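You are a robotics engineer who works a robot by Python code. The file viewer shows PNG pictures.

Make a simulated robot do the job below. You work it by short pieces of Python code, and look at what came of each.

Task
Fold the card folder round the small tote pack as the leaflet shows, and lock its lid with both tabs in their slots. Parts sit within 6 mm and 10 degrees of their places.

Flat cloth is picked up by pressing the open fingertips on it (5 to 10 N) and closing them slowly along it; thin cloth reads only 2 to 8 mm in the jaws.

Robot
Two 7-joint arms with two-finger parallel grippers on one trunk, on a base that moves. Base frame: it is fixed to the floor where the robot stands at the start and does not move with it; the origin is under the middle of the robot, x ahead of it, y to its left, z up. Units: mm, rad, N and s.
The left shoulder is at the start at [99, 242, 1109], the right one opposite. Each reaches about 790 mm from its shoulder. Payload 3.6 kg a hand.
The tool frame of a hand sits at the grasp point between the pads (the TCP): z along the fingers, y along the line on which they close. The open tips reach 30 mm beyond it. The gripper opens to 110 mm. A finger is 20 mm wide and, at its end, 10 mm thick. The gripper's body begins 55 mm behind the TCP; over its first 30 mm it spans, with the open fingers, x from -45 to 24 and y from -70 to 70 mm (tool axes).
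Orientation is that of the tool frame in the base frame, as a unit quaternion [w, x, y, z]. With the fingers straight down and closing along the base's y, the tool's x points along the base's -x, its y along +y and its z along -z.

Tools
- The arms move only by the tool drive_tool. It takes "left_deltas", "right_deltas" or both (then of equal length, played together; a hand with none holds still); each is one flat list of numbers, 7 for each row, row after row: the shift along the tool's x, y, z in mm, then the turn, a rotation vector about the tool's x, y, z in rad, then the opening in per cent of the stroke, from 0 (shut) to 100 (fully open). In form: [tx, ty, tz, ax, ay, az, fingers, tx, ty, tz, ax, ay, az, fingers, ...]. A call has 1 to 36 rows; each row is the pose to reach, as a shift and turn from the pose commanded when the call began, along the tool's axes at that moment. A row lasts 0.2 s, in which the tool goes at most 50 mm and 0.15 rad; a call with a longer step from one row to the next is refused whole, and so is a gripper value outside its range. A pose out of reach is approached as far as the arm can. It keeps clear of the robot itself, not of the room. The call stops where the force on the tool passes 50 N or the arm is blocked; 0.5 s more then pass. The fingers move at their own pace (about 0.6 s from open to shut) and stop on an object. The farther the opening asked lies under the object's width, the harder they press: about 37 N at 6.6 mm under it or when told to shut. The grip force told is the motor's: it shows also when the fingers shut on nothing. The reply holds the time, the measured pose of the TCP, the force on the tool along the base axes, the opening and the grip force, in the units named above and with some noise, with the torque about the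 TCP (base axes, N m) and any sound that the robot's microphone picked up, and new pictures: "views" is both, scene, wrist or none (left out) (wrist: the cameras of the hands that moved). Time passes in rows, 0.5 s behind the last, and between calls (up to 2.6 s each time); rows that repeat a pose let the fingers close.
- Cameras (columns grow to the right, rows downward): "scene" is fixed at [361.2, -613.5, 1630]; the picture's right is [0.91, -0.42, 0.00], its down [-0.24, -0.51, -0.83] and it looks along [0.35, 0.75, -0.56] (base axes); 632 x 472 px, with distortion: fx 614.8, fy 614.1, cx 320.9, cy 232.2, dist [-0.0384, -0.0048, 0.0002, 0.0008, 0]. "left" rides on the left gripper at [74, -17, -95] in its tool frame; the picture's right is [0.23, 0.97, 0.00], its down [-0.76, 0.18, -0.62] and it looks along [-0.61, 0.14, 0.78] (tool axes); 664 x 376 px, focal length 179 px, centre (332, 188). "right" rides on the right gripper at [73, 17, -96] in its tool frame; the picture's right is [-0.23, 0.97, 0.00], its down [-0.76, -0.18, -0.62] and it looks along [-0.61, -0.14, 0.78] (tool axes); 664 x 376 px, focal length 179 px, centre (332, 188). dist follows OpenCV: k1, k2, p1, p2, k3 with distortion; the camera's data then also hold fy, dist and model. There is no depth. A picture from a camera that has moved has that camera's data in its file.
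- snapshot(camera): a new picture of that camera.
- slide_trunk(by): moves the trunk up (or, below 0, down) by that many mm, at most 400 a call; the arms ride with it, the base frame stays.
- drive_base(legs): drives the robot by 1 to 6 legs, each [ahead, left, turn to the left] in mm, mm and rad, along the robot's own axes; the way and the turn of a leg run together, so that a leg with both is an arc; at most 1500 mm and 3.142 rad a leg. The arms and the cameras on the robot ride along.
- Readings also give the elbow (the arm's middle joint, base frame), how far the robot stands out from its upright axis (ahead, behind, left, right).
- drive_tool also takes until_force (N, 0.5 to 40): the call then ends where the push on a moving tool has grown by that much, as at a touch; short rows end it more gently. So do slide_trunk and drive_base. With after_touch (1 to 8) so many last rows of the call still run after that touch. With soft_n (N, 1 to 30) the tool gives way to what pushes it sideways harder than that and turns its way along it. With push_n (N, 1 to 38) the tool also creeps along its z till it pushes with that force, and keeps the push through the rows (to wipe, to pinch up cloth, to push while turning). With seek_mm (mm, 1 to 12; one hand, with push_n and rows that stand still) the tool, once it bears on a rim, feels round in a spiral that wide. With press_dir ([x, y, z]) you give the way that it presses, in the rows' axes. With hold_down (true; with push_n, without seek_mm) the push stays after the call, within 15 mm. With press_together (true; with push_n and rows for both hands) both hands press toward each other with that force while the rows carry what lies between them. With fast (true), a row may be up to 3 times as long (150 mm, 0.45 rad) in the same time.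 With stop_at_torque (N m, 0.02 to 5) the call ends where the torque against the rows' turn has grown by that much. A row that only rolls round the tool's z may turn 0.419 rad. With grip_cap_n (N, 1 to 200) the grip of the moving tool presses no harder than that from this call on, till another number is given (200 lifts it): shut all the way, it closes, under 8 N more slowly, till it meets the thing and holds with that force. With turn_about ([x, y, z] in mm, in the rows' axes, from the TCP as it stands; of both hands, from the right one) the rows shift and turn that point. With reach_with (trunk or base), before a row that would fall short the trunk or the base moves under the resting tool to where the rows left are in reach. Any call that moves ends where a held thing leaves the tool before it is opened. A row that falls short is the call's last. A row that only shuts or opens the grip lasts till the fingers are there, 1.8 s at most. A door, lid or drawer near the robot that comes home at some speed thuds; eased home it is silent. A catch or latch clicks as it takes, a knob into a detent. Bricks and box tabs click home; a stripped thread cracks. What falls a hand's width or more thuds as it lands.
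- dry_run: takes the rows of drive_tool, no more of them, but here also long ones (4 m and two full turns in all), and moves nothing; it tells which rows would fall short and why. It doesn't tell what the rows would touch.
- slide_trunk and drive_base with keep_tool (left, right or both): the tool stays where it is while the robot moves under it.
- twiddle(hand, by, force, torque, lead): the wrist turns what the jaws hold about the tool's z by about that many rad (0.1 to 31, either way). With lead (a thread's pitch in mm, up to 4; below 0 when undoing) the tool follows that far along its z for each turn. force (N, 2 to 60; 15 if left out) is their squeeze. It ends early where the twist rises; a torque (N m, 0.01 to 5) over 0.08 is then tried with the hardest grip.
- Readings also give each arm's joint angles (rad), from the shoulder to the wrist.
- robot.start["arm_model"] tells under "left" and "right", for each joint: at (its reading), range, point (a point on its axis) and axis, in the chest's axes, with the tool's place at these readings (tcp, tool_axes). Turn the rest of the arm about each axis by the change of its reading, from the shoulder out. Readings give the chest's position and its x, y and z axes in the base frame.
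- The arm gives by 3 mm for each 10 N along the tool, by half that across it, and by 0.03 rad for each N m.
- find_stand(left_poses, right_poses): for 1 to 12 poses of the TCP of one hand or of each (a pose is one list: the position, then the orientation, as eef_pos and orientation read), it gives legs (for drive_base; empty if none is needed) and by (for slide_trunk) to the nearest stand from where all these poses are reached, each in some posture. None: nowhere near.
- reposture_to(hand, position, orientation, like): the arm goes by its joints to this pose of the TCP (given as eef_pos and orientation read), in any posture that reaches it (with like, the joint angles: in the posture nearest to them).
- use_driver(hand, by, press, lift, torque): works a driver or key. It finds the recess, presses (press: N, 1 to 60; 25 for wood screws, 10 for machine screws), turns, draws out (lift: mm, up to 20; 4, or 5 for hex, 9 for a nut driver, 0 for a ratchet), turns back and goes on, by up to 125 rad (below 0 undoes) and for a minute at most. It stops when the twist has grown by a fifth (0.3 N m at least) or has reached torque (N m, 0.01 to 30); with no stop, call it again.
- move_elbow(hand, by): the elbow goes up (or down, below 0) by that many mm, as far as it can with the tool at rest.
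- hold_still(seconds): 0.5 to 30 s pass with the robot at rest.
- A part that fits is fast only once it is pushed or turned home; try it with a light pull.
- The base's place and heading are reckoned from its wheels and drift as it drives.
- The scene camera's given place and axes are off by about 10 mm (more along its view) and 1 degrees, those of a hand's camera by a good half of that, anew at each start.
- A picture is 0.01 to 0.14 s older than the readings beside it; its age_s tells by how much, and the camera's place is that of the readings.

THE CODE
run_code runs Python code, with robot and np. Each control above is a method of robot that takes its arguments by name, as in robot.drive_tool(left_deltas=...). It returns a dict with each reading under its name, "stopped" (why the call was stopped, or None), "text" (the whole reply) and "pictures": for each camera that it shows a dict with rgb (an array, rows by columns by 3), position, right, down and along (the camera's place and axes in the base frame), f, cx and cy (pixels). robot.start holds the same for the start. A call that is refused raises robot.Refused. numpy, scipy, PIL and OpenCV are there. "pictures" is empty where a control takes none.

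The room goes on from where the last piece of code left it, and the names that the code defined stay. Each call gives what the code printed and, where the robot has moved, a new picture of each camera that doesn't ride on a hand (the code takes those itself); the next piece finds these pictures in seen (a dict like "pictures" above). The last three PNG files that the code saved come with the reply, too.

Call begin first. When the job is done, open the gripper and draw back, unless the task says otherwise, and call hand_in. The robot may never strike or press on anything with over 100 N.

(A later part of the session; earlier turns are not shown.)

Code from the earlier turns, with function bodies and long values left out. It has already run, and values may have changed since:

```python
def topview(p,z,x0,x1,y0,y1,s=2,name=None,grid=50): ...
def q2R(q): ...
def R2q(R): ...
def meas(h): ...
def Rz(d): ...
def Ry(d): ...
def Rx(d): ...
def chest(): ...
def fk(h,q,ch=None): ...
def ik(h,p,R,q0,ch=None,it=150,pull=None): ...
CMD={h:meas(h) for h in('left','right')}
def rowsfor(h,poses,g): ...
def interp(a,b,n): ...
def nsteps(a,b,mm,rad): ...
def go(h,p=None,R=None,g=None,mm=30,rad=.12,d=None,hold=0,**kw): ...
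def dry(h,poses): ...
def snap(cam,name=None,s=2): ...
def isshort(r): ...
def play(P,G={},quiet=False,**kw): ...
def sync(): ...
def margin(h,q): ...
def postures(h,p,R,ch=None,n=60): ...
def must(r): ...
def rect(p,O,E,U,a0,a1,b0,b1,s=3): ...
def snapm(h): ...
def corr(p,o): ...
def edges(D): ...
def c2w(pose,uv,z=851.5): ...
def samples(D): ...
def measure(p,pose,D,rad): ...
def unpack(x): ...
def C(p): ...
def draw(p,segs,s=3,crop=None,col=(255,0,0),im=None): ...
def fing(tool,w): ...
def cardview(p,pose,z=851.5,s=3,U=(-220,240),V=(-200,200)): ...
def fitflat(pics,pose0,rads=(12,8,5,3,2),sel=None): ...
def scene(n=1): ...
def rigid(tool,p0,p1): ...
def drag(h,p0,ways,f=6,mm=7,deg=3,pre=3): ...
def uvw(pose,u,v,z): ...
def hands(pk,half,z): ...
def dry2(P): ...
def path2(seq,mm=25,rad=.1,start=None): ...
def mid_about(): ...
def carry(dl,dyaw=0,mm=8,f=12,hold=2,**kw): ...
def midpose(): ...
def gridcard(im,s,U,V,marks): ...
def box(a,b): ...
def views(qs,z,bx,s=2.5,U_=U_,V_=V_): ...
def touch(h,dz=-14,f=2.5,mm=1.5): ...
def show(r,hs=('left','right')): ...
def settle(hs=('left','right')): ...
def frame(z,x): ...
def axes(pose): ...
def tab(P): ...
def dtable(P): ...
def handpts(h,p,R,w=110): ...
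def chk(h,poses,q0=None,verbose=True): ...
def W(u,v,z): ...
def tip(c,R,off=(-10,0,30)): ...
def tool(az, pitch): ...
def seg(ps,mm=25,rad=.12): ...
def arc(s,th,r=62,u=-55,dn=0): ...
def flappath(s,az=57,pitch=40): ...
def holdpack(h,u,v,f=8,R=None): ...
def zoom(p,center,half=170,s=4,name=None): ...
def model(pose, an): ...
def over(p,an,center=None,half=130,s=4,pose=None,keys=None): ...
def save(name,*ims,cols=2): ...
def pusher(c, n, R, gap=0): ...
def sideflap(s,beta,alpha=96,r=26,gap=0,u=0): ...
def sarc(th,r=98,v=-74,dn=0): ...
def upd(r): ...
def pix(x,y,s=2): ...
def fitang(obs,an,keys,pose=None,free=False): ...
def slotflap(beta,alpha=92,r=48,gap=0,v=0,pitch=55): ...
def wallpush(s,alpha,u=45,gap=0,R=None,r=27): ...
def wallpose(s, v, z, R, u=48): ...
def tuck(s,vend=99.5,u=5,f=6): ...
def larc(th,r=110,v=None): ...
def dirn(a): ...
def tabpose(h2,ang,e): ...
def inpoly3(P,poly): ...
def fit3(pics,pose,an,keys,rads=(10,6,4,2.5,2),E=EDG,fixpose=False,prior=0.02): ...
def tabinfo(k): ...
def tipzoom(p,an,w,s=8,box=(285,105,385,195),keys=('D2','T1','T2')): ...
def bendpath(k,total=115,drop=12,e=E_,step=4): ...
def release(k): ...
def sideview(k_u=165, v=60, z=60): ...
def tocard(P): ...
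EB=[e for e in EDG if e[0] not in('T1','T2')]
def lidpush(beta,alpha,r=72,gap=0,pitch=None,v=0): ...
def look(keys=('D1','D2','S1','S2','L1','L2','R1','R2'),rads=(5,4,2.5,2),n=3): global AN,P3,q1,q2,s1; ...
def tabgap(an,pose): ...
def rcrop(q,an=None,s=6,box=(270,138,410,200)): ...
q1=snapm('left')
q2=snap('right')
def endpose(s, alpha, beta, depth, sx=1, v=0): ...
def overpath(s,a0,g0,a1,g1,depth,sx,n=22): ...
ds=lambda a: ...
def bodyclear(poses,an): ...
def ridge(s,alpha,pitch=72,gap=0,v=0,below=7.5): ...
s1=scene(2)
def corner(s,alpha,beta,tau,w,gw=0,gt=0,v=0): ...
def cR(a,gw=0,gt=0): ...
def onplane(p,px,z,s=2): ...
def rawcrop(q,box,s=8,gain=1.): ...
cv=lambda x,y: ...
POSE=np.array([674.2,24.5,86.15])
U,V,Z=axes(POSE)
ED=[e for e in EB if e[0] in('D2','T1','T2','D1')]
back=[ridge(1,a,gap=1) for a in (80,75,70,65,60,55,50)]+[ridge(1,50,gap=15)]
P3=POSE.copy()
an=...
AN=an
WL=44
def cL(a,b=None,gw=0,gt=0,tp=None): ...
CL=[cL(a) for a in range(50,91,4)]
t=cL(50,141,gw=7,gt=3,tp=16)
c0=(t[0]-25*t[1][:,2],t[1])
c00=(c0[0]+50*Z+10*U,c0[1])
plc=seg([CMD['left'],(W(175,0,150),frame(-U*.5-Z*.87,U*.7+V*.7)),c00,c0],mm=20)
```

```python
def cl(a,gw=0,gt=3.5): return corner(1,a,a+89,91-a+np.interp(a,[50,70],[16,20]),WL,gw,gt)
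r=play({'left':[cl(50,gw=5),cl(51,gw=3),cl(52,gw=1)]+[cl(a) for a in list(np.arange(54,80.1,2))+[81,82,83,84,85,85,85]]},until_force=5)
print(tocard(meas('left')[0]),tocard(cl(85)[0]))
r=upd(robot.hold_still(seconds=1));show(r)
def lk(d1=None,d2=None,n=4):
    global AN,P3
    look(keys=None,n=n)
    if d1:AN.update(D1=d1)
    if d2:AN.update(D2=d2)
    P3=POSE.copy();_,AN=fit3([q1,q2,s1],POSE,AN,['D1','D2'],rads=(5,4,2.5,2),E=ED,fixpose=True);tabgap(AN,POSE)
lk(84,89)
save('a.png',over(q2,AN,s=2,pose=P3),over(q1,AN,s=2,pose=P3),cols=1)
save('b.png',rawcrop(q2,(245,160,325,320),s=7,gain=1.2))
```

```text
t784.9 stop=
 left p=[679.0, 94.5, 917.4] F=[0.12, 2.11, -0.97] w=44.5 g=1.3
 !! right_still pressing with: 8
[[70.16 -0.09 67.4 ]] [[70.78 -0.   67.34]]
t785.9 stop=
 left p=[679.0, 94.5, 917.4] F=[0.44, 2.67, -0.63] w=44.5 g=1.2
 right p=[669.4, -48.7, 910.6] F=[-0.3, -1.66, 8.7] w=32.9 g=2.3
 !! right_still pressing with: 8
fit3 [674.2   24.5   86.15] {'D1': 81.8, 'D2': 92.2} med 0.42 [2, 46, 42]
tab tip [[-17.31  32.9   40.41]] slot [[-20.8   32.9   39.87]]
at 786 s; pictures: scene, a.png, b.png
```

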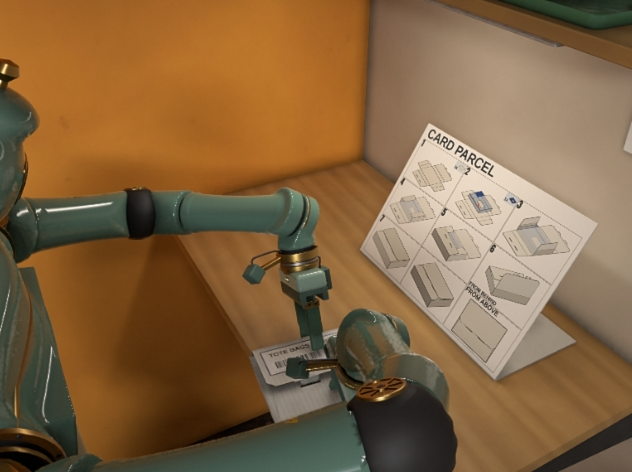

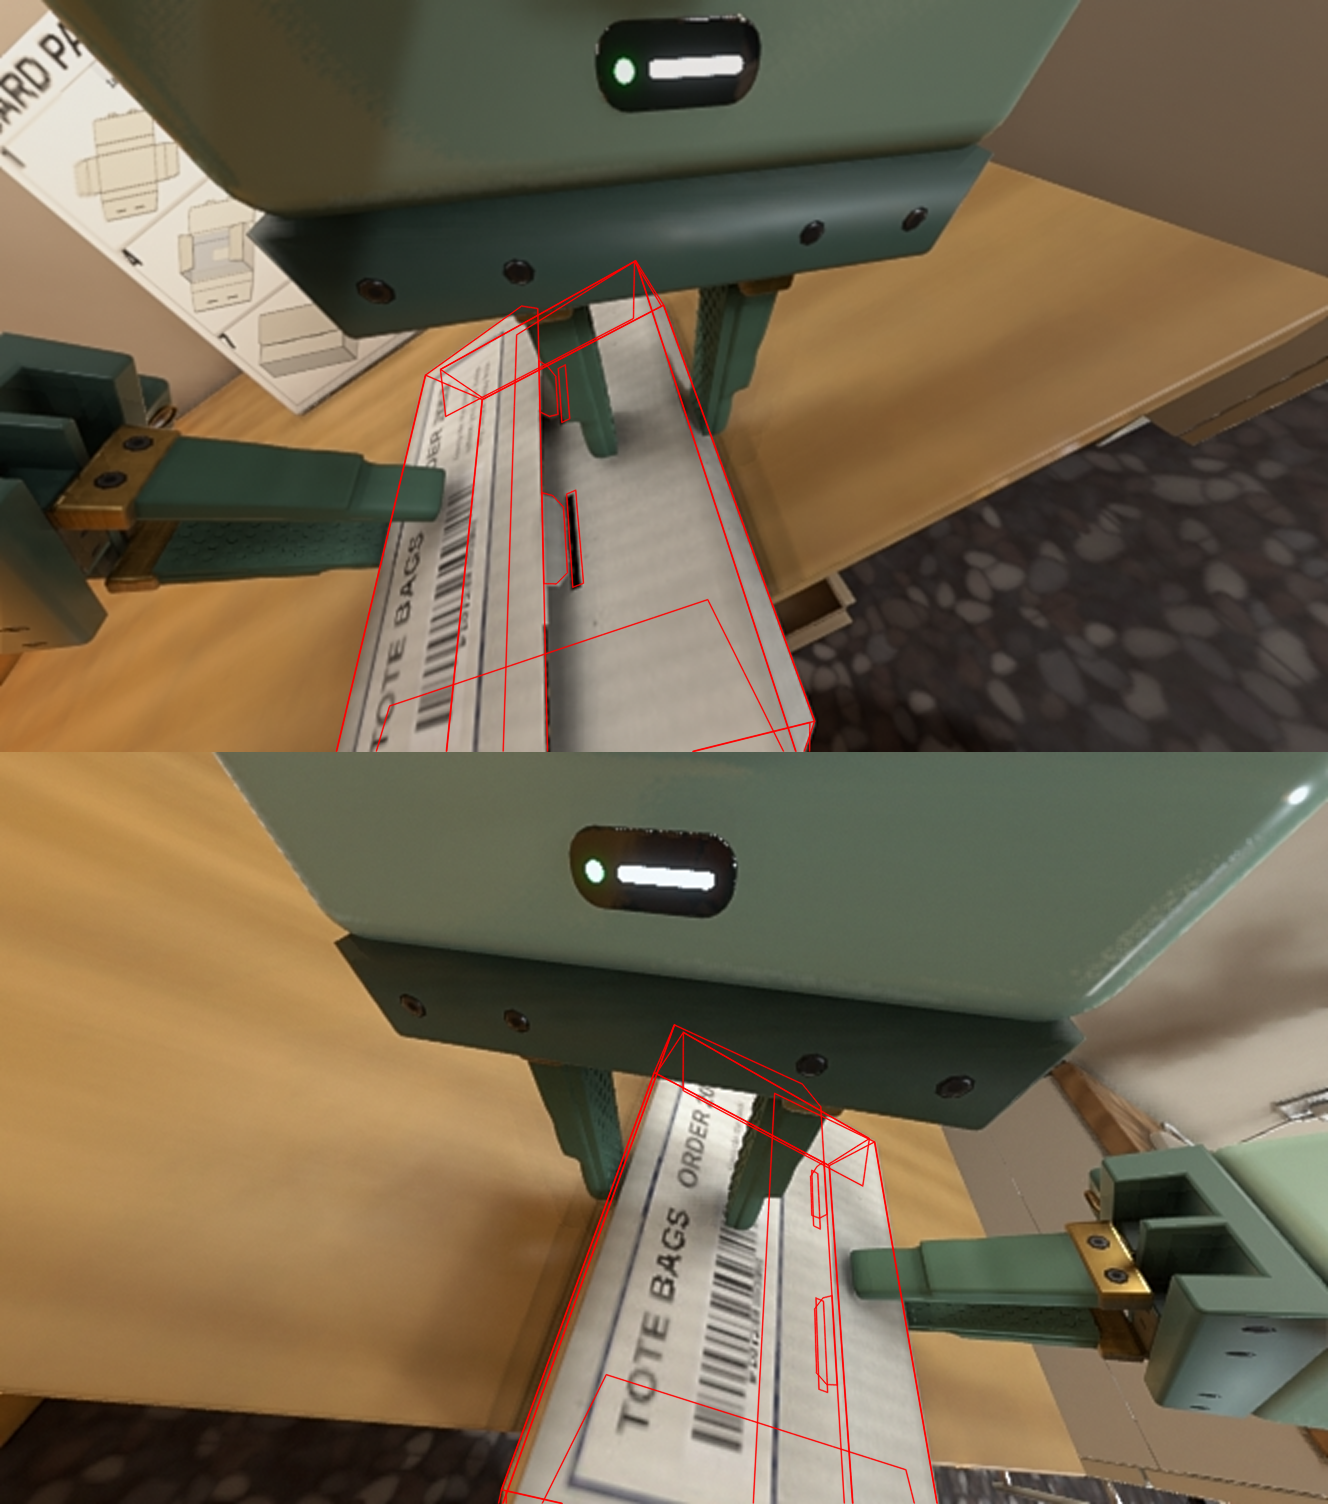

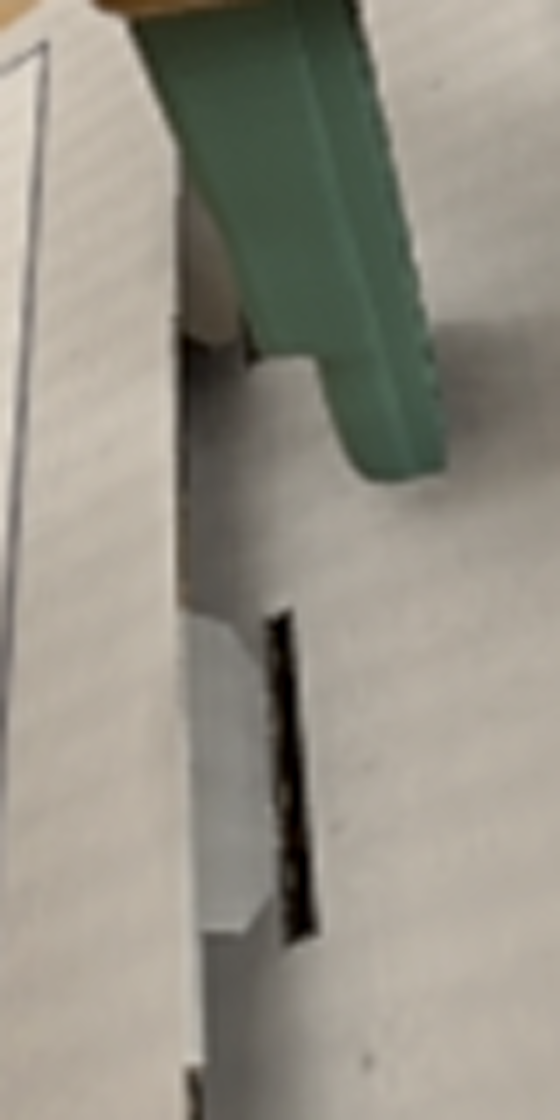

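```python
ims=[rawcrop(q2,(255,165,305,310),s=8,gain=1.2)]
def cl2(a,gt=4.5,b=175): return corner(1,a,b,180-b+20,WL,0,gt)
print(tocard(cl(85)[0]),tocard(cl2(86)[0]),tocard(cl2(88)[0]))
for a in (87,89):
    r=play({'left':[cl2(a-1),cl2(a),cl2(a),cl2(a)]},until_force=4)
    print(tocard(meas('left')[0]),tocard(cl2(a)[0]))
    lk();ims.append(rawcrop(q2,(255,165,305,310),s=8,gain=1.2))
save('b.png',*ims,cols=4)
```

```text
[[70.78 -0.   67.34]] [[69.7   0.   68.27]] [[68.62  0.   68.32]]
t786.9 stop=
 left p=[679.6, 92.6, 918.6] F=[0.86, 3.07, -1.83] w=44.0 g=1.9
 !! right_still pressing with: 8
[[68.31 -0.82 68.6 ]] [[69.16  0.   68.3 ]]
fit3 [674.2   24.5   86.15] {'D1': 85.0, 'D2': 89.1} med 0.36 [2, 42, 41]
tab tip [[-19.56  32.9   40.5 ]] slot [[-20.8   32.9   39.87]]
t787.9 stop=
 left p=[679.4, 92.4, 918.7] F=[0.91, 2.5, -2.04] w=44.0 g=1.4
 !! right_still pressing with: 8
[[68.1  -0.63 68.7 ]] [[68.08 -0.   68.32]]
fit3 [674.2   24.5   86.15] {'D1': 85.7, 'D2': 88.3} med 0.41 [5, 42, 40]
tab tip [[-20.05  32.9   40.71]] slot [[-20.8   32.9   39.87]]
at 788 s; pictures: scene, b.png
```

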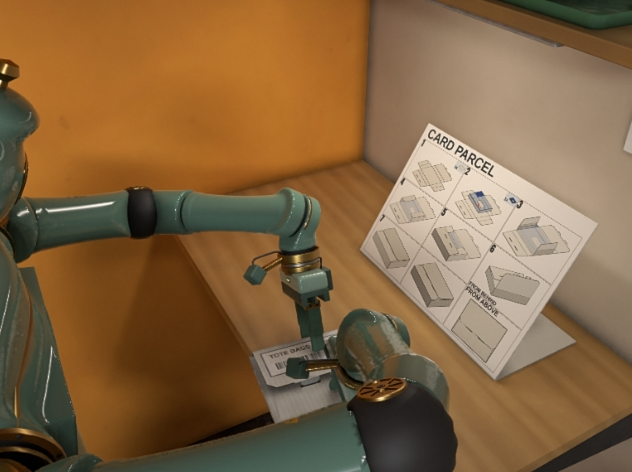

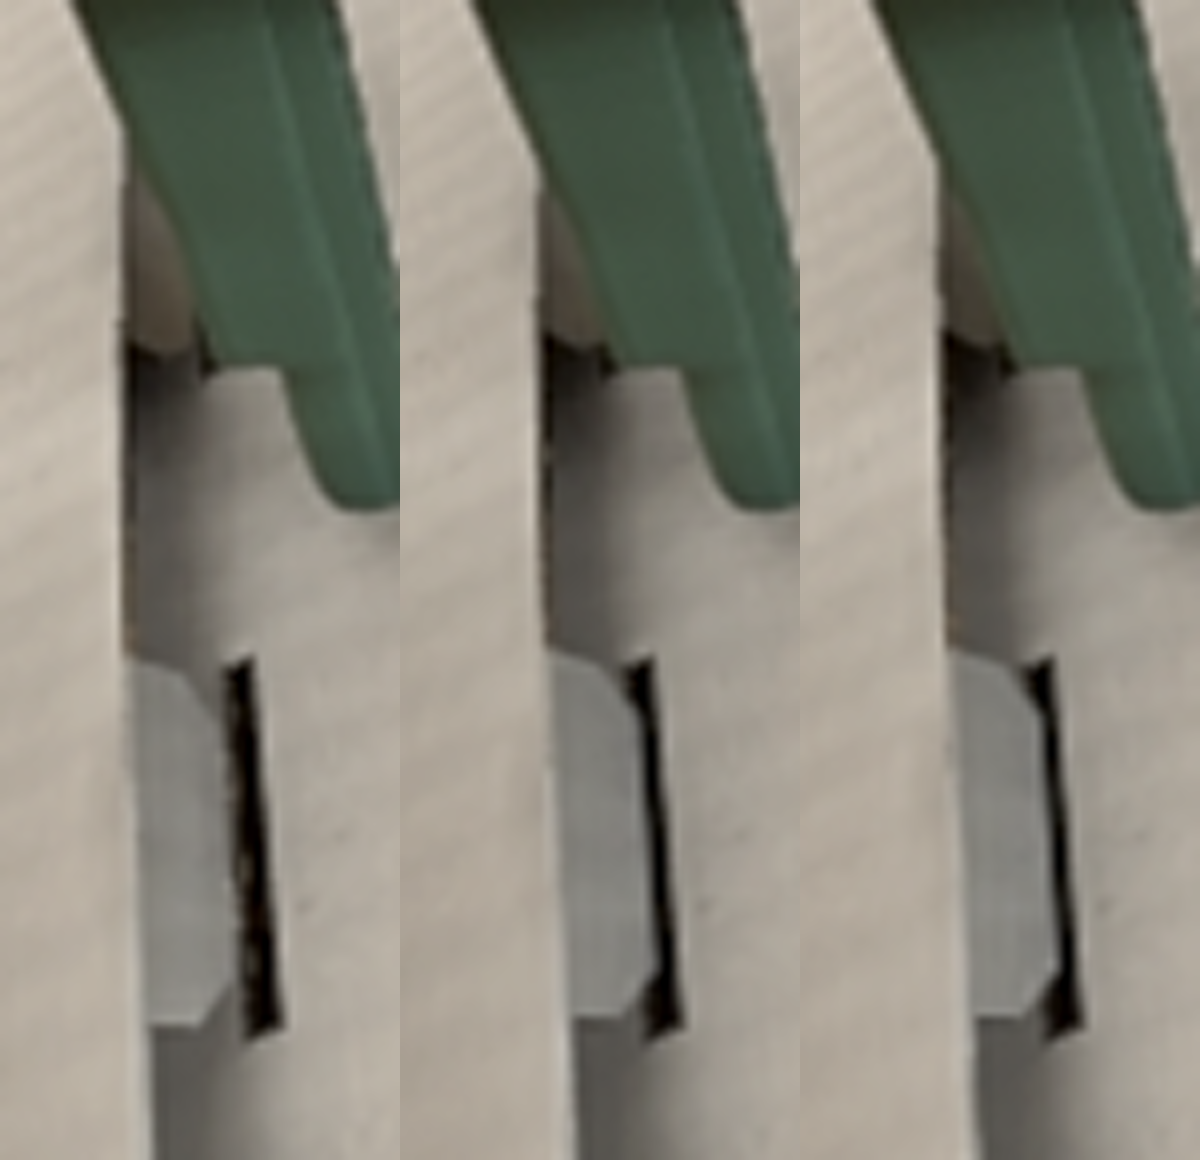

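```python
def piv(uo,zo,tau,s=1,w=None):
    w=WL if w is None else w;e=s*U;t=np.radians(tau);z=-e*np.sin(t)-Z*np.cos(t);ein=-e*np.cos(t)+Z*np.sin(t)
    return (W(uo,0,zo)+w/2*ein-30*z,frame(z,V))
print(tocard(piv(75.3,31.8,25)[0]),tocard(CMD['left'][0]))
r=play({'left':[piv(74.9,31.4,25),piv(74.5,31,25)]+[piv(74.5,31,25)]*2},until_force=4)
print(tocard(meas('left')[0]),tocard(CMD['left'][0]))
lk();ims=[rawcrop(q2,(255,165,305,310),s=8,gain=1.2)]
r=play({'left':[piv(74.5,31-(25-t)*.1,t) for t in np.arange(24.5,18.9,-.5)]+[piv(74.5,30.4,19)]*2},until_force=6)
print(tocard(meas('left')[0]),tocard(CMD['left'][0]),[l for l in r['text'].split('\n') if 'heard' in l or 'sound' in l])
lk(86.5,91);ims.append(rawcrop(q2,(255,165,305,310),s=8,gain=1.2))
save('b.png',*ims,cols=4)
```

```text
[[68.04  0.   68.29]] [[68.08 -0.   68.32]]
t788.9 stop=
 left p=[678.4, 90.1, 918.5] F=[0.6, 3.24, 2.04] w=44.3 g=0.8
 !! right_still pressing with: 8
 !! heard: click, click
[[65.73  0.21 68.5 ]] [[67.24  0.   67.49]]
fit3 [674.2   24.5   86.15] {'D1': 87.6, 'D2': 91.2} med 0.4 [3, 41, 48]
tab tip [[-21.    32.9   32.69]] slot [[-20.8   32.9   39.87]]
t791.9 stop=
 left p=[678.7, 87.2, 916.2] F=[0.76, 1.72, 1.18] w=44.3 g=1.0
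 !! right_still pressing with: 8
[[62.86 -0.28 66.2 ]] [[63.47 -0.   65.93]] []
fit3 [674.2   24.5   86.15] {'D1': 90.5, 'D2': 85.9} med 0.5 [7, 35, 47]
tab tip [[-23.33  32.9   36.77]] slot [[-20.8   32.9   39.87]]
at 792 s; pictures: scene, b.png
```

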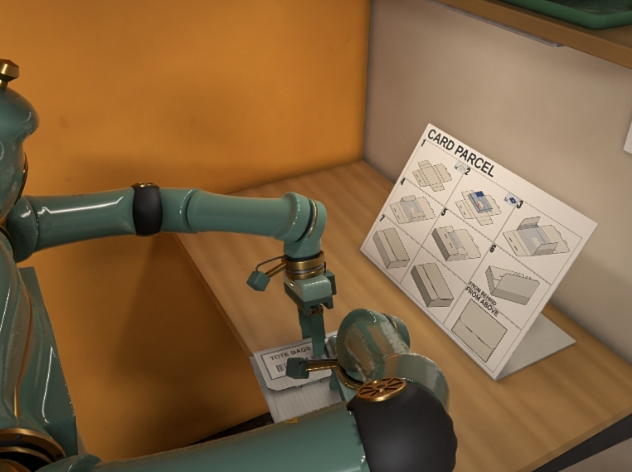

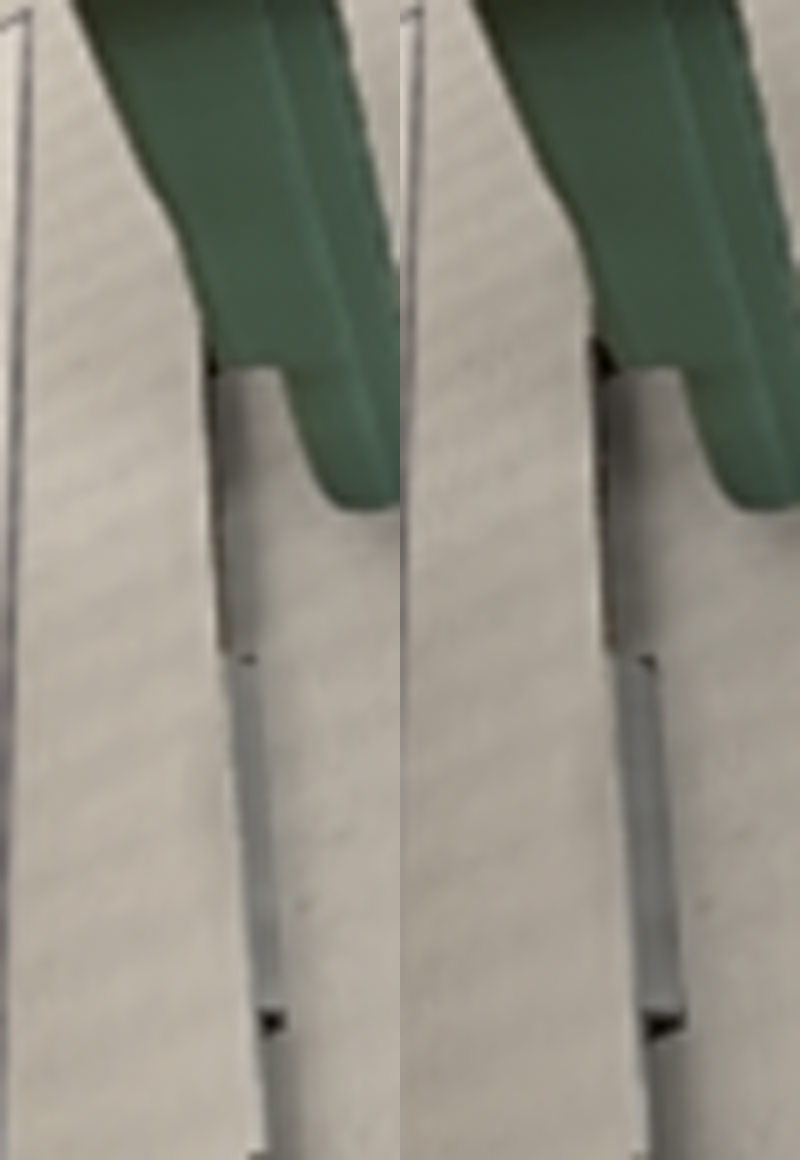

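```python
r=play({'left':[piv(74.5,30.4-(19-t)*.15,t) for t in np.arange(18.5,15.4,-.5)]+[piv(74.5,29.9,15.5)]*3},until_force=5)
print(tocard(meas('left')[0]),tocard(CMD['left'][0]))
r=upd(robot.hold_still(seconds=1));show(r)
lk(88,91);ims.append(rawcrop(q2,(255,165,305,310),s=8,gain=1.2))
save('b.png',*ims,cols=4)
save('a.png',over(q2,AN,s=2,pose=P3),over(q1,AN,s=2,pose=P3),cols=1)
```

```text
t793.7 stop=stopped in row 6 (left hand): the force on the tool changed by as much as w
 left p=[678.8, 85.0, 916.0] F=[0.4, 1.5, 0.3] w=44.2 g=0.2
 !! right_still pressing with: 8
 !! heard: click, click
[[60.67 -0.53 66.  ]] [[60.67 -0.53 66.  ]]
t794.7 stop=
 left p=[678.8, 85.1, 916.0] F=[0.19, 0.63, 0.74] w=44.2 g=0.5
 right p=[669.4, -48.6, 910.6] F=[-0.71, -2.54, 9.13] w=32.8 g=1.3
 !! right_still pressing with: 8
fit3 [674.2   24.5   86.15] {'D1': 90.3, 'D2': 88.3} med 0.38 [9, 40, 46]
tab tip [[-22.94  32.9   33.06]] slot [[-20.8   32.9   39.87]]
at 795 s; pictures: scene, b.png, a.png
```

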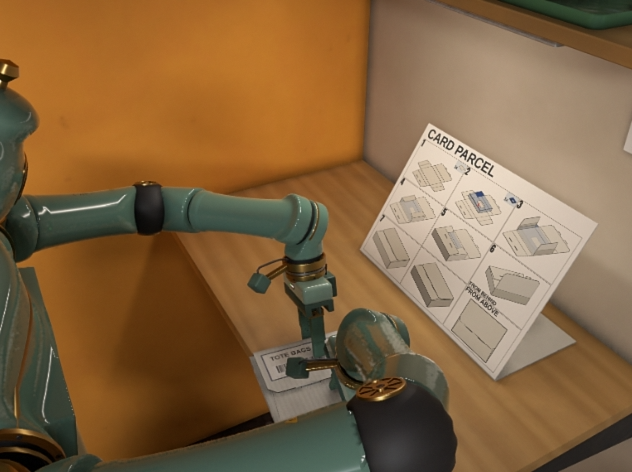

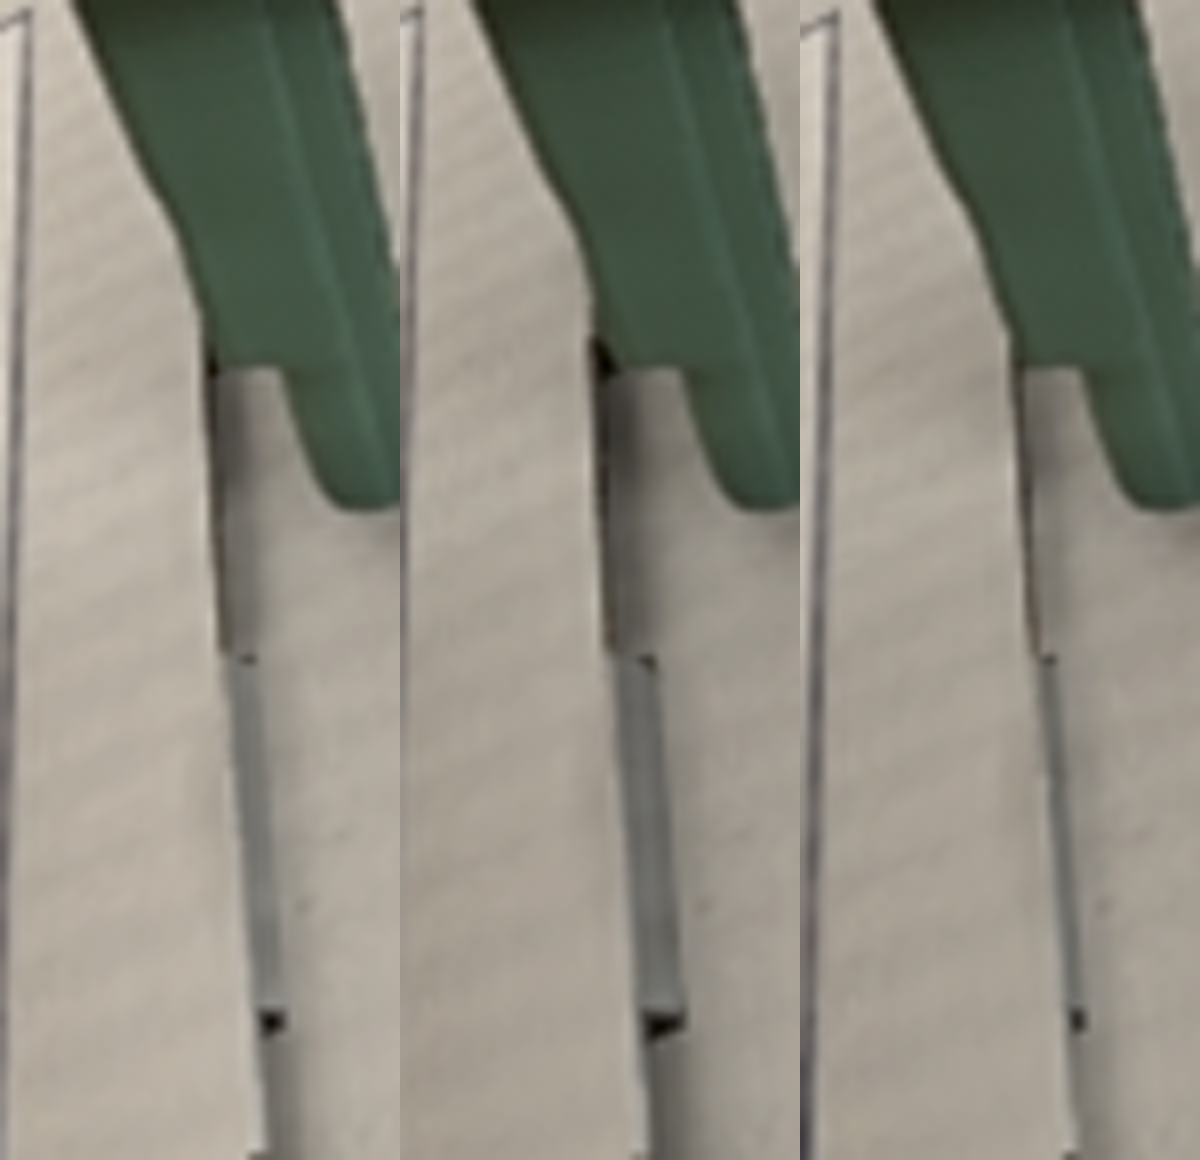

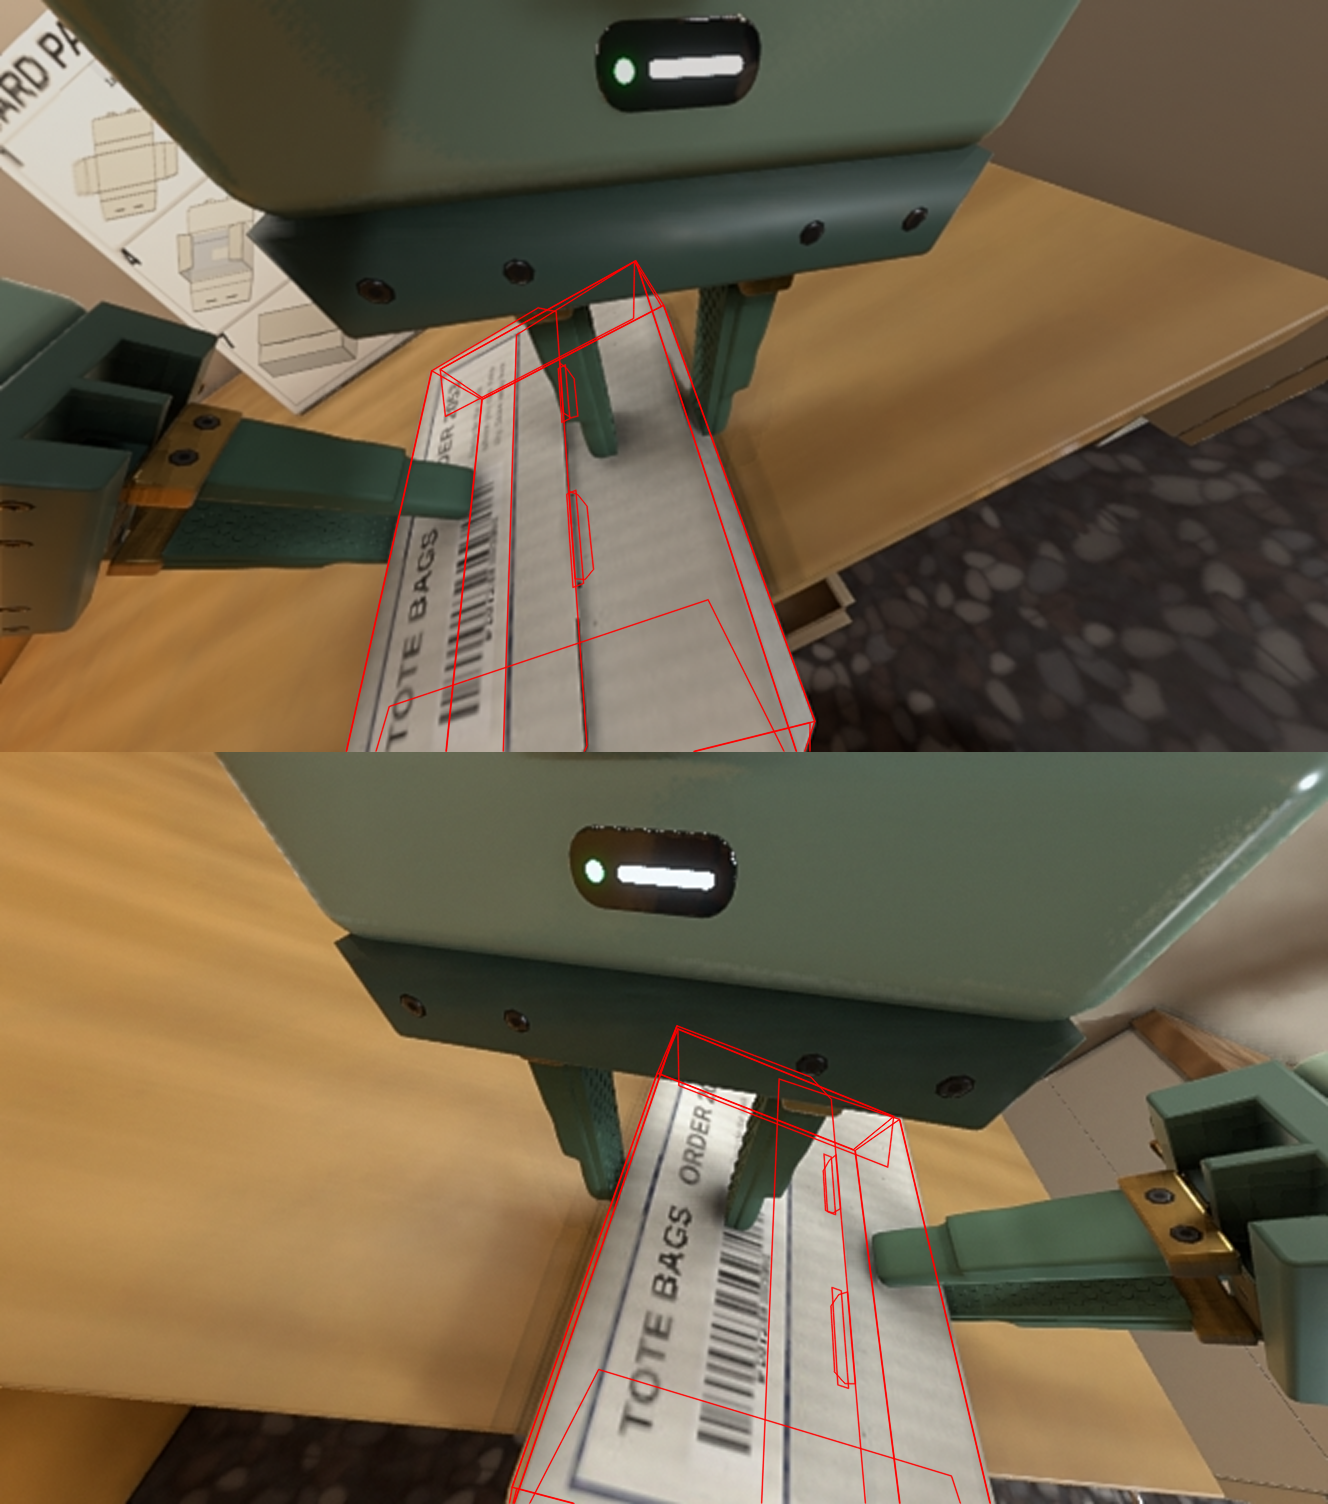

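```python
def heard(r): return [l for l in r['text'].split('\n') if 'heard' in l]
settle(['left']);p,R=CMD['left'];print(np.degrees(np.arcsin(-R[:,2]@U)))
r=play({'left':[(p+U*d-Z*.2,R) for d in np.arange(.5,4.1,.5)]+[(p+U*4-Z*.2,R)]*2},until_force=4)
print(tocard(meas('left')[0]),tocard(CMD['left'][0]))
r=upd(robot.hold_still(seconds=1));show(r)
lk(87,92);ims=ims[-1:]+[rawcrop(q2,(255,165,305,310),s=8,gain=1.2)]
save('b.png',*ims,cols=4)
save('a.png',over(q2,AN,s=2,pose=P3),over(q1,AN,s=2,pose=P3),cols=1)
```

```text
16.68235216185094
t797.4 stop=
 left p=[679.8, 90.5, 916.3] F=[0.44, -0.91, 0.36] w=44.2 g=0.0
 !! right_still pressing with: 8
 !! heard: click, click, click, click, click, click, click, click
[[66.23 -1.16 66.3 ]] [[64.77 -0.52 65.8 ]]
t798.4 stop=
 left p=[679.7, 90.5, 916.3] F=[0.23, -0.23, 0.38] w=44.2 g=0.0
 right p=[671.0, -47.5, 909.1] F=[-0.22, -1.5, 8.6] w=32.9 g=2.4
 !! right_still pressing with: 8
fit3 [674.2   24.5   86.15] {'D1': 87.4, 'D2': 89.7} med 0.59 [8, 42, 47]
tab tip [[-21.07  32.9   35.55]] slot [[-20.8   32.9   39.87]]
at 798 s; pictures: scene, b.png, a.png
```

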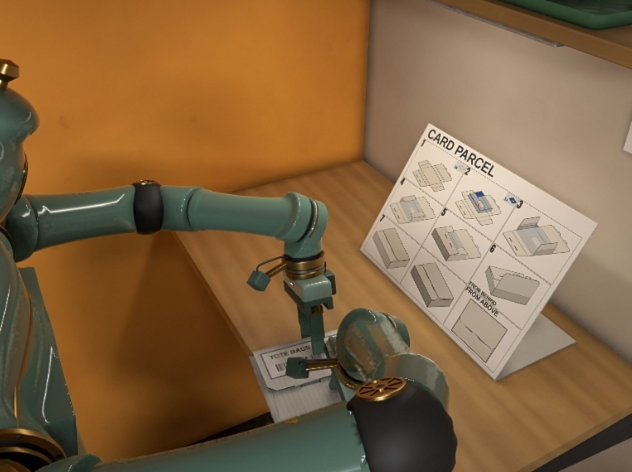

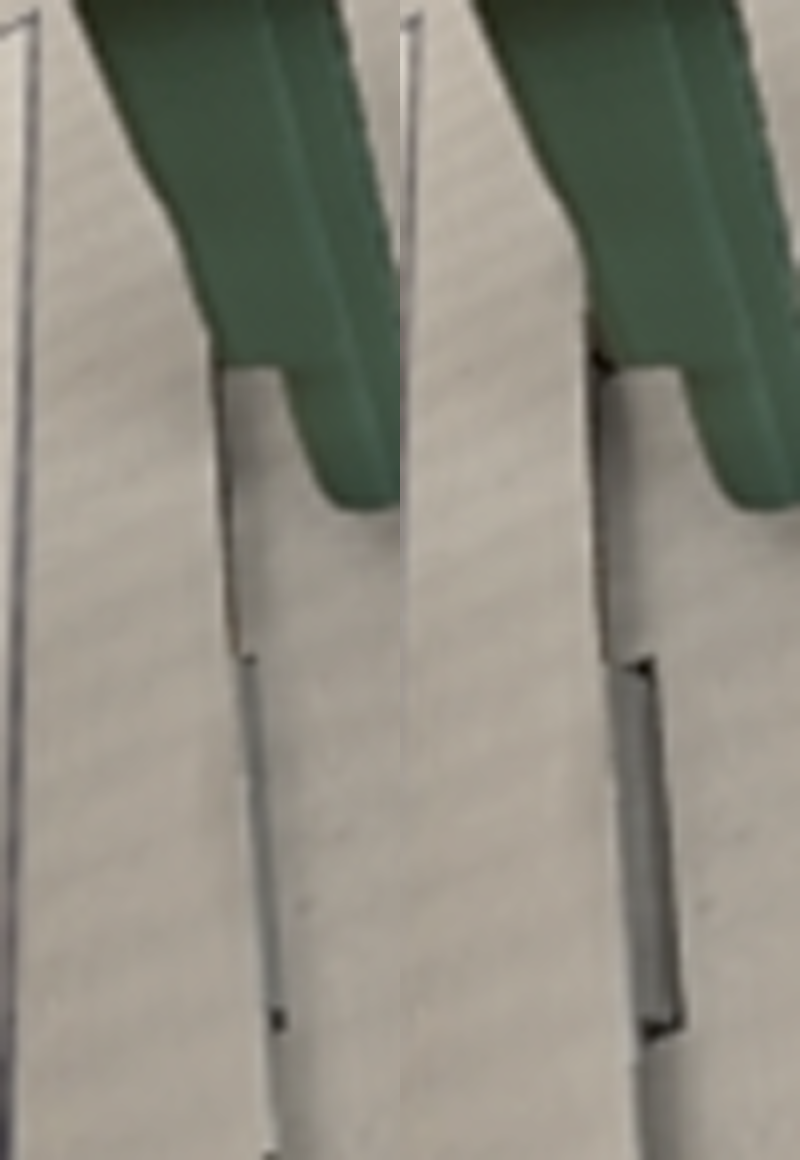

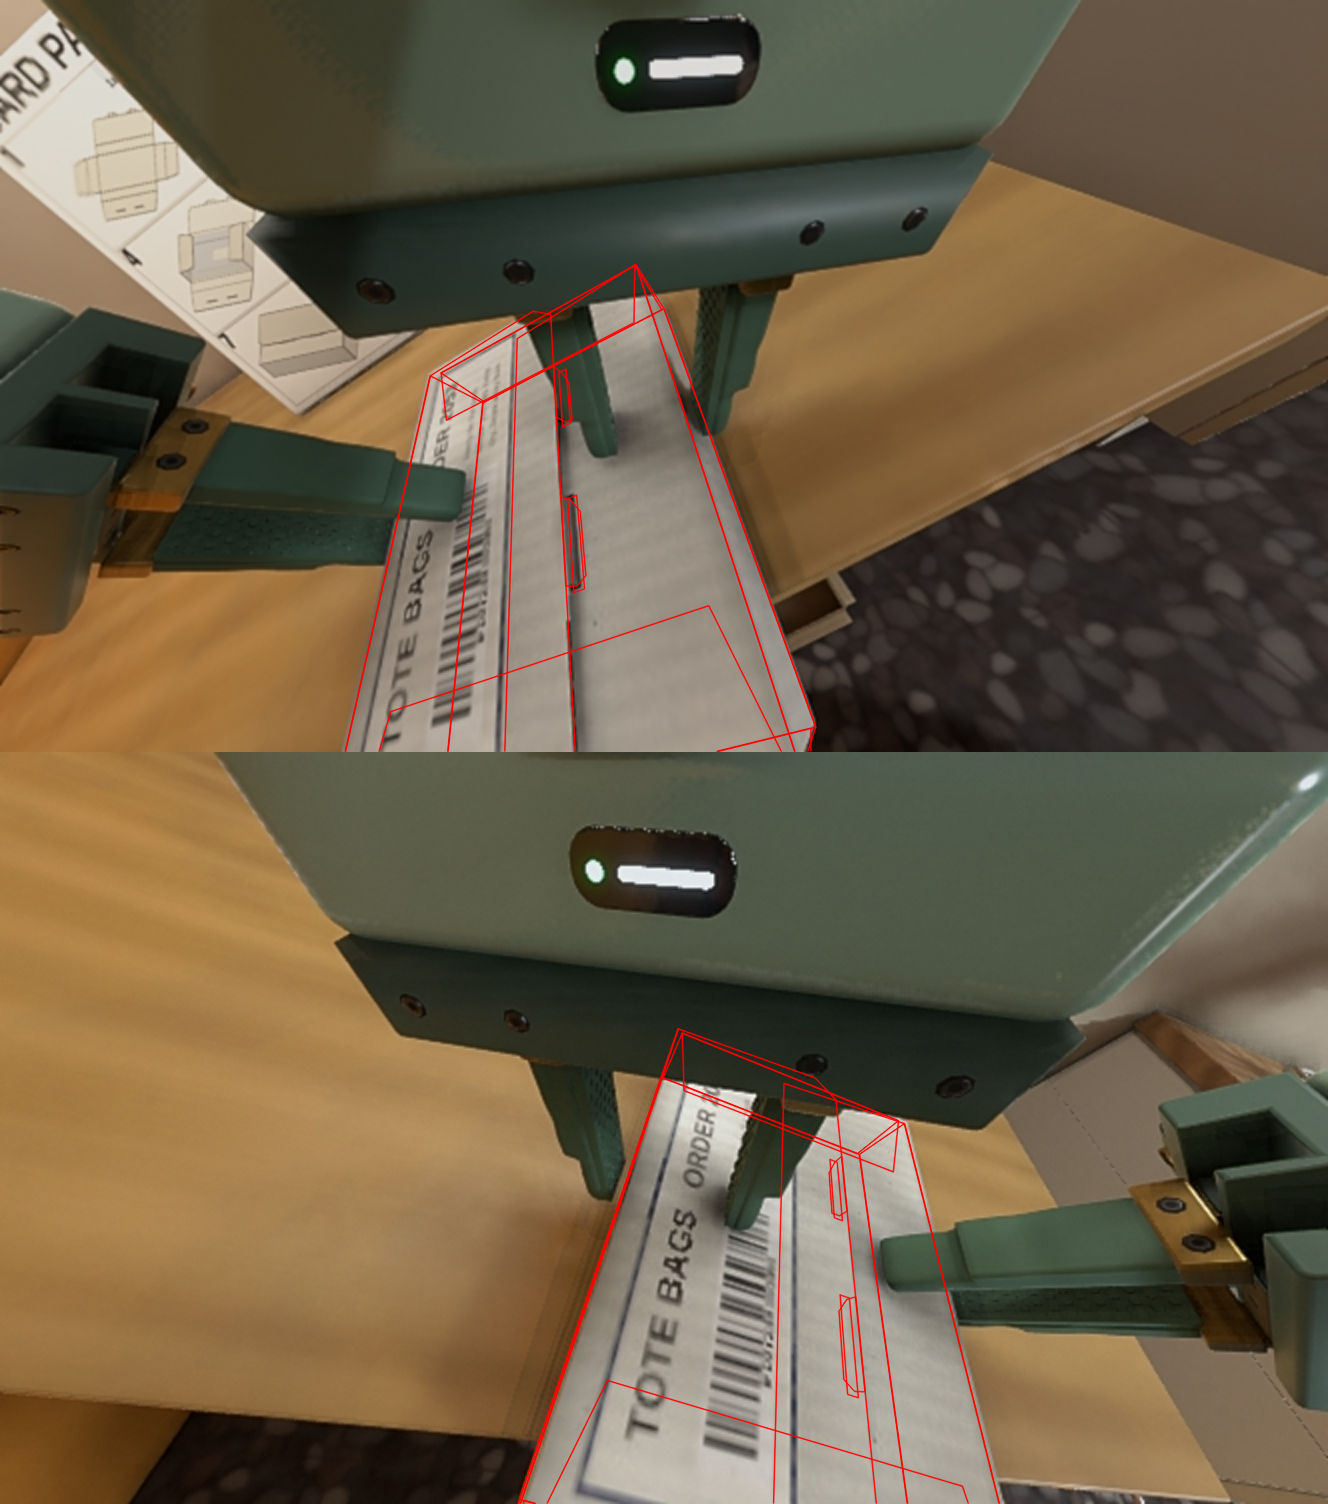

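```python
settle(['left']);p,R=CMD['left']
r=play({'left':[CMD['left']]*8},push_n=5,press_dir=[float(x) for x in R.T@(-Z)])
print(tocard(meas('left')[0]))
lk(87,92.5);ims=ims[-1:]+[rawcrop(q2,(255,165,305,310),s=8,gain=1.2)]
r=upd(robot.hold_still(seconds=.5));show(r)
p,R=CMD['left']
r=play({'left':[(p+Z*d+U*d*.3,R) for d in np.arange(.5,8.1,.5)]+[(p+Z*8+U*2.4,R)]})
lk(87,92);ims.append(rawcrop(q2,(255,165,305,310),s=8,gain=1.2))
r=upd(robot.hold_still(seconds=8));show(r)
lk(87,92);ims.append(rawcrop(q2,(255,165,305,310),s=8,gain=1.2))
save('b.png',*ims,cols=4)
```

```text
t800.6 stop=
 left p=[679.4, 89.6, 914.0] F=[-0.77, -1.08, 3.94] w=44.1 g=1.1
 !! right_still pressing with: 8
[[65.3  -0.82 64.  ]]
fit3 [674.2   24.5   86.15] {'D1': 90.8, 'D2': 87.6} med 0.62 [3, 40, 45]
tab tip [[-23.32  32.9   33.39]] slot [[-20.8   32.9   39.87]]
t801.1 stop=
 left p=[679.4, 89.7, 914.0] F=[-1.47, -0.75, 5.06] w=44.1 g=0.9
 right p=[670.9, -47.3, 909.1] F=[0.57, -0.41, 8.17] w=32.9 g=2.2
 !! right_still pressing with: 8
t804.6 stop=
 left p=[681.3, 90.4, 920.4] F=[0.1, 0.8, 0.6] w=44.1 g=0.1
 !! right_still pressing with: 8
fit3 [674.2   24.5   86.15] {'D1': 86.4, 'D2': 91.4} med 0.31 [11, 42, 47]
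tab tip [[-20.29  32.9   34.33]] slot [[-20.8   32.9   39.87]]
t812.6 stop=
 left p=[681.3, 90.4, 920.4] F=[-0.05, 0.02, 0.05] w=44.1 g=0.0
 right p=[671.4, -47.2, 909.0] F=[-0.43, -0.05, 8.53] w=33.0 g=2.2
 !! right_still pressing with: 8
fit3 [674.2   24.5   86.15] {'D1': 86.6, 'D2': 91.1} med 0.26 [10, 42, 47]
tab tip [[-20.44  32.9   34.5 ]] slot [[-20.8   32.9   39.87]]
at 813 s; pictures: scene, b.png
```

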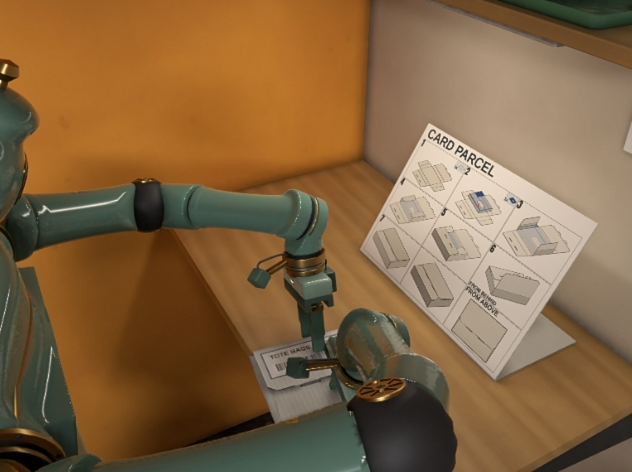

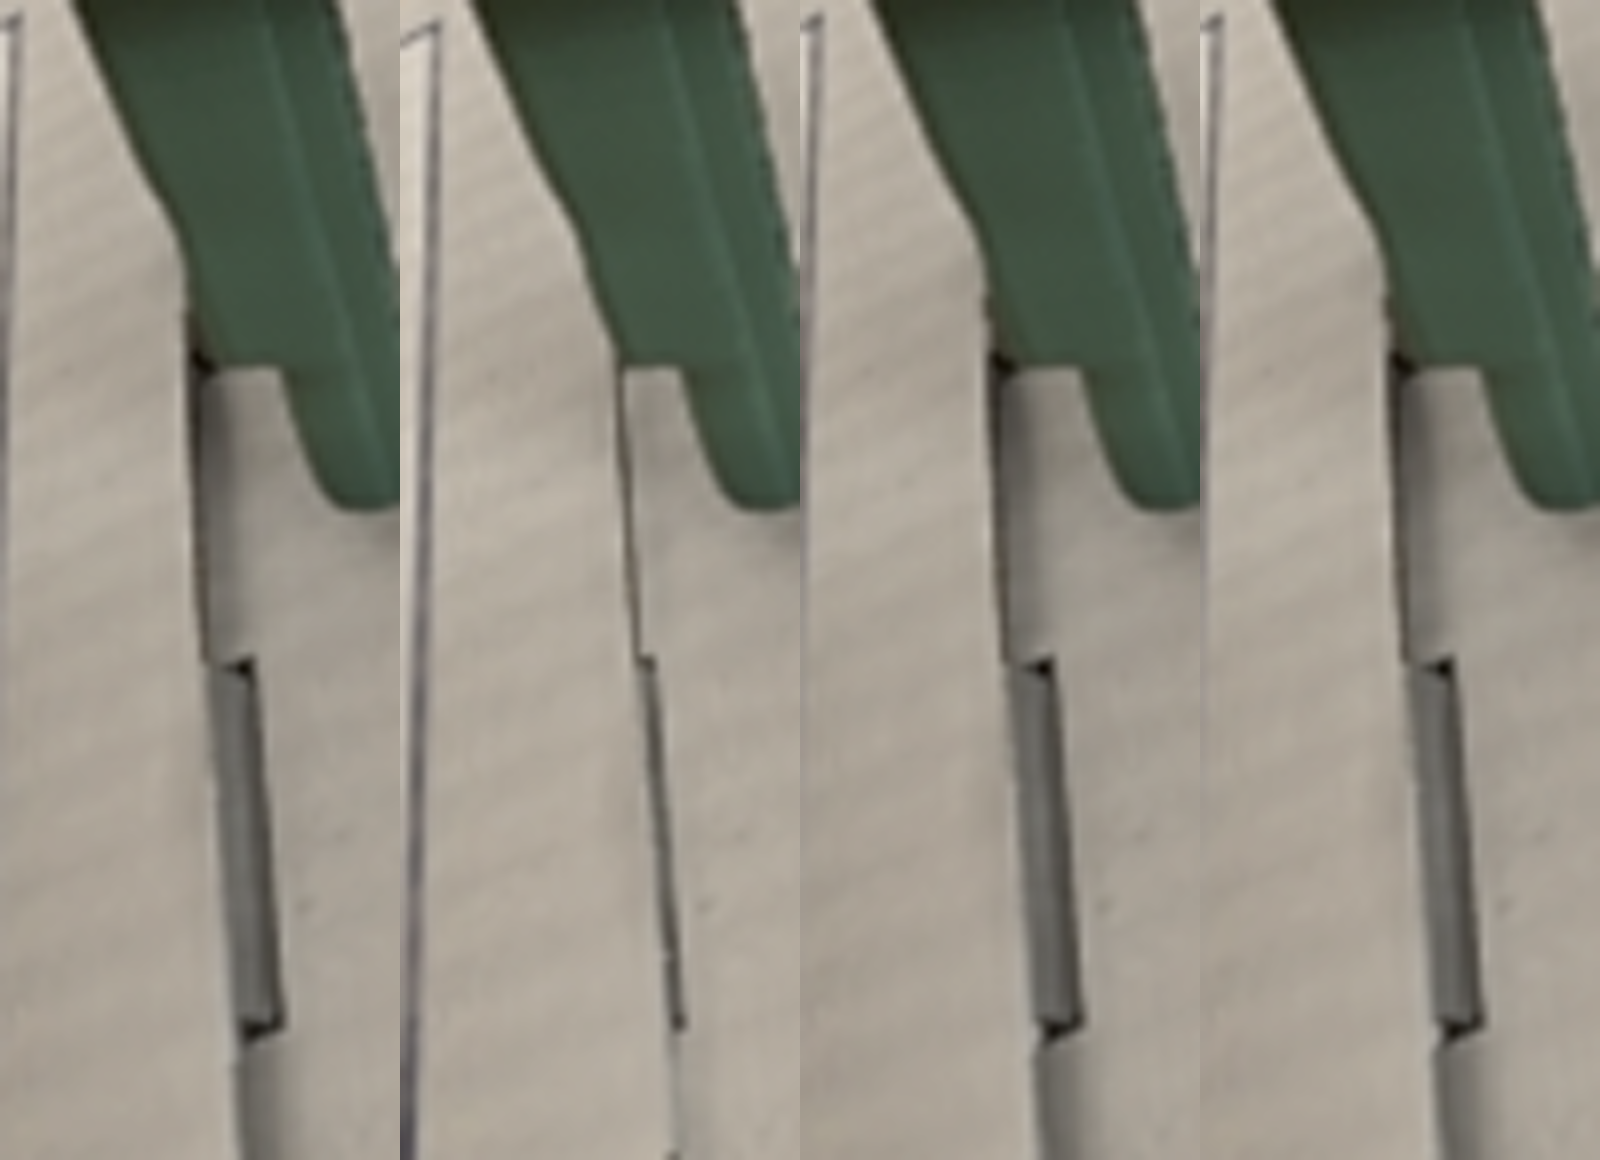

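```python
CMD['right']=meas('right');p,R=CMD['right']
r=play({'right':[(p+Z*d-U*d*.4,R) for d in np.arange(.5,10.1,.5)]+[(p+Z*10-U*4,R)]})
r=upd(robot.hold_still(seconds=3));show(r)
look(keys=None,n=4)
ES=[e for e in EB if e[0] in('D2','T1','T2','D1','S1','S2')]+[('slot1',0),('slot2',0)]
P3,AN=fit3([q1,q2,s1],POSE,dict(AN,S2=87),['D1','D2','S1','S2'],rads=(4,3,2),E=ES,prior=.1);tabgap(AN,P3)
save('a.png',over(q2,AN,s=2,pose=P3),over(q1,AN,s=2,pose=P3),cols=1)
save('b.png',rawcrop(q2,(215,140,375,376),s=5,gain=1.2))
```

```text
t817.6 stop=
 right p=[669.1, -52.3, 915.2] F=[0.2, 0.3, -0.5] w=32.2 g=0.0
t820.6 stop=
 left p=[681.8, 90.4, 920.0] F=[-0.03, 0.09, 0.05] w=44.1 g=0.1
 right p=[669.2, -52.3, 915.1] F=[0.15, -0.07, 0.05] w=32.2 g=0.1
fit3 [673.66  22.54  85.95] {'D1': 85.9, 'D2': 91.3, 'S1': 89.3, 'S2': 86.7} med 0.2 [38, 138, 78]
tab tip [[-21.88  33.38  35.31]] slot [[-23.48  33.38  43.18]]
at 821 s; pictures: scene, a.png, b.png
```

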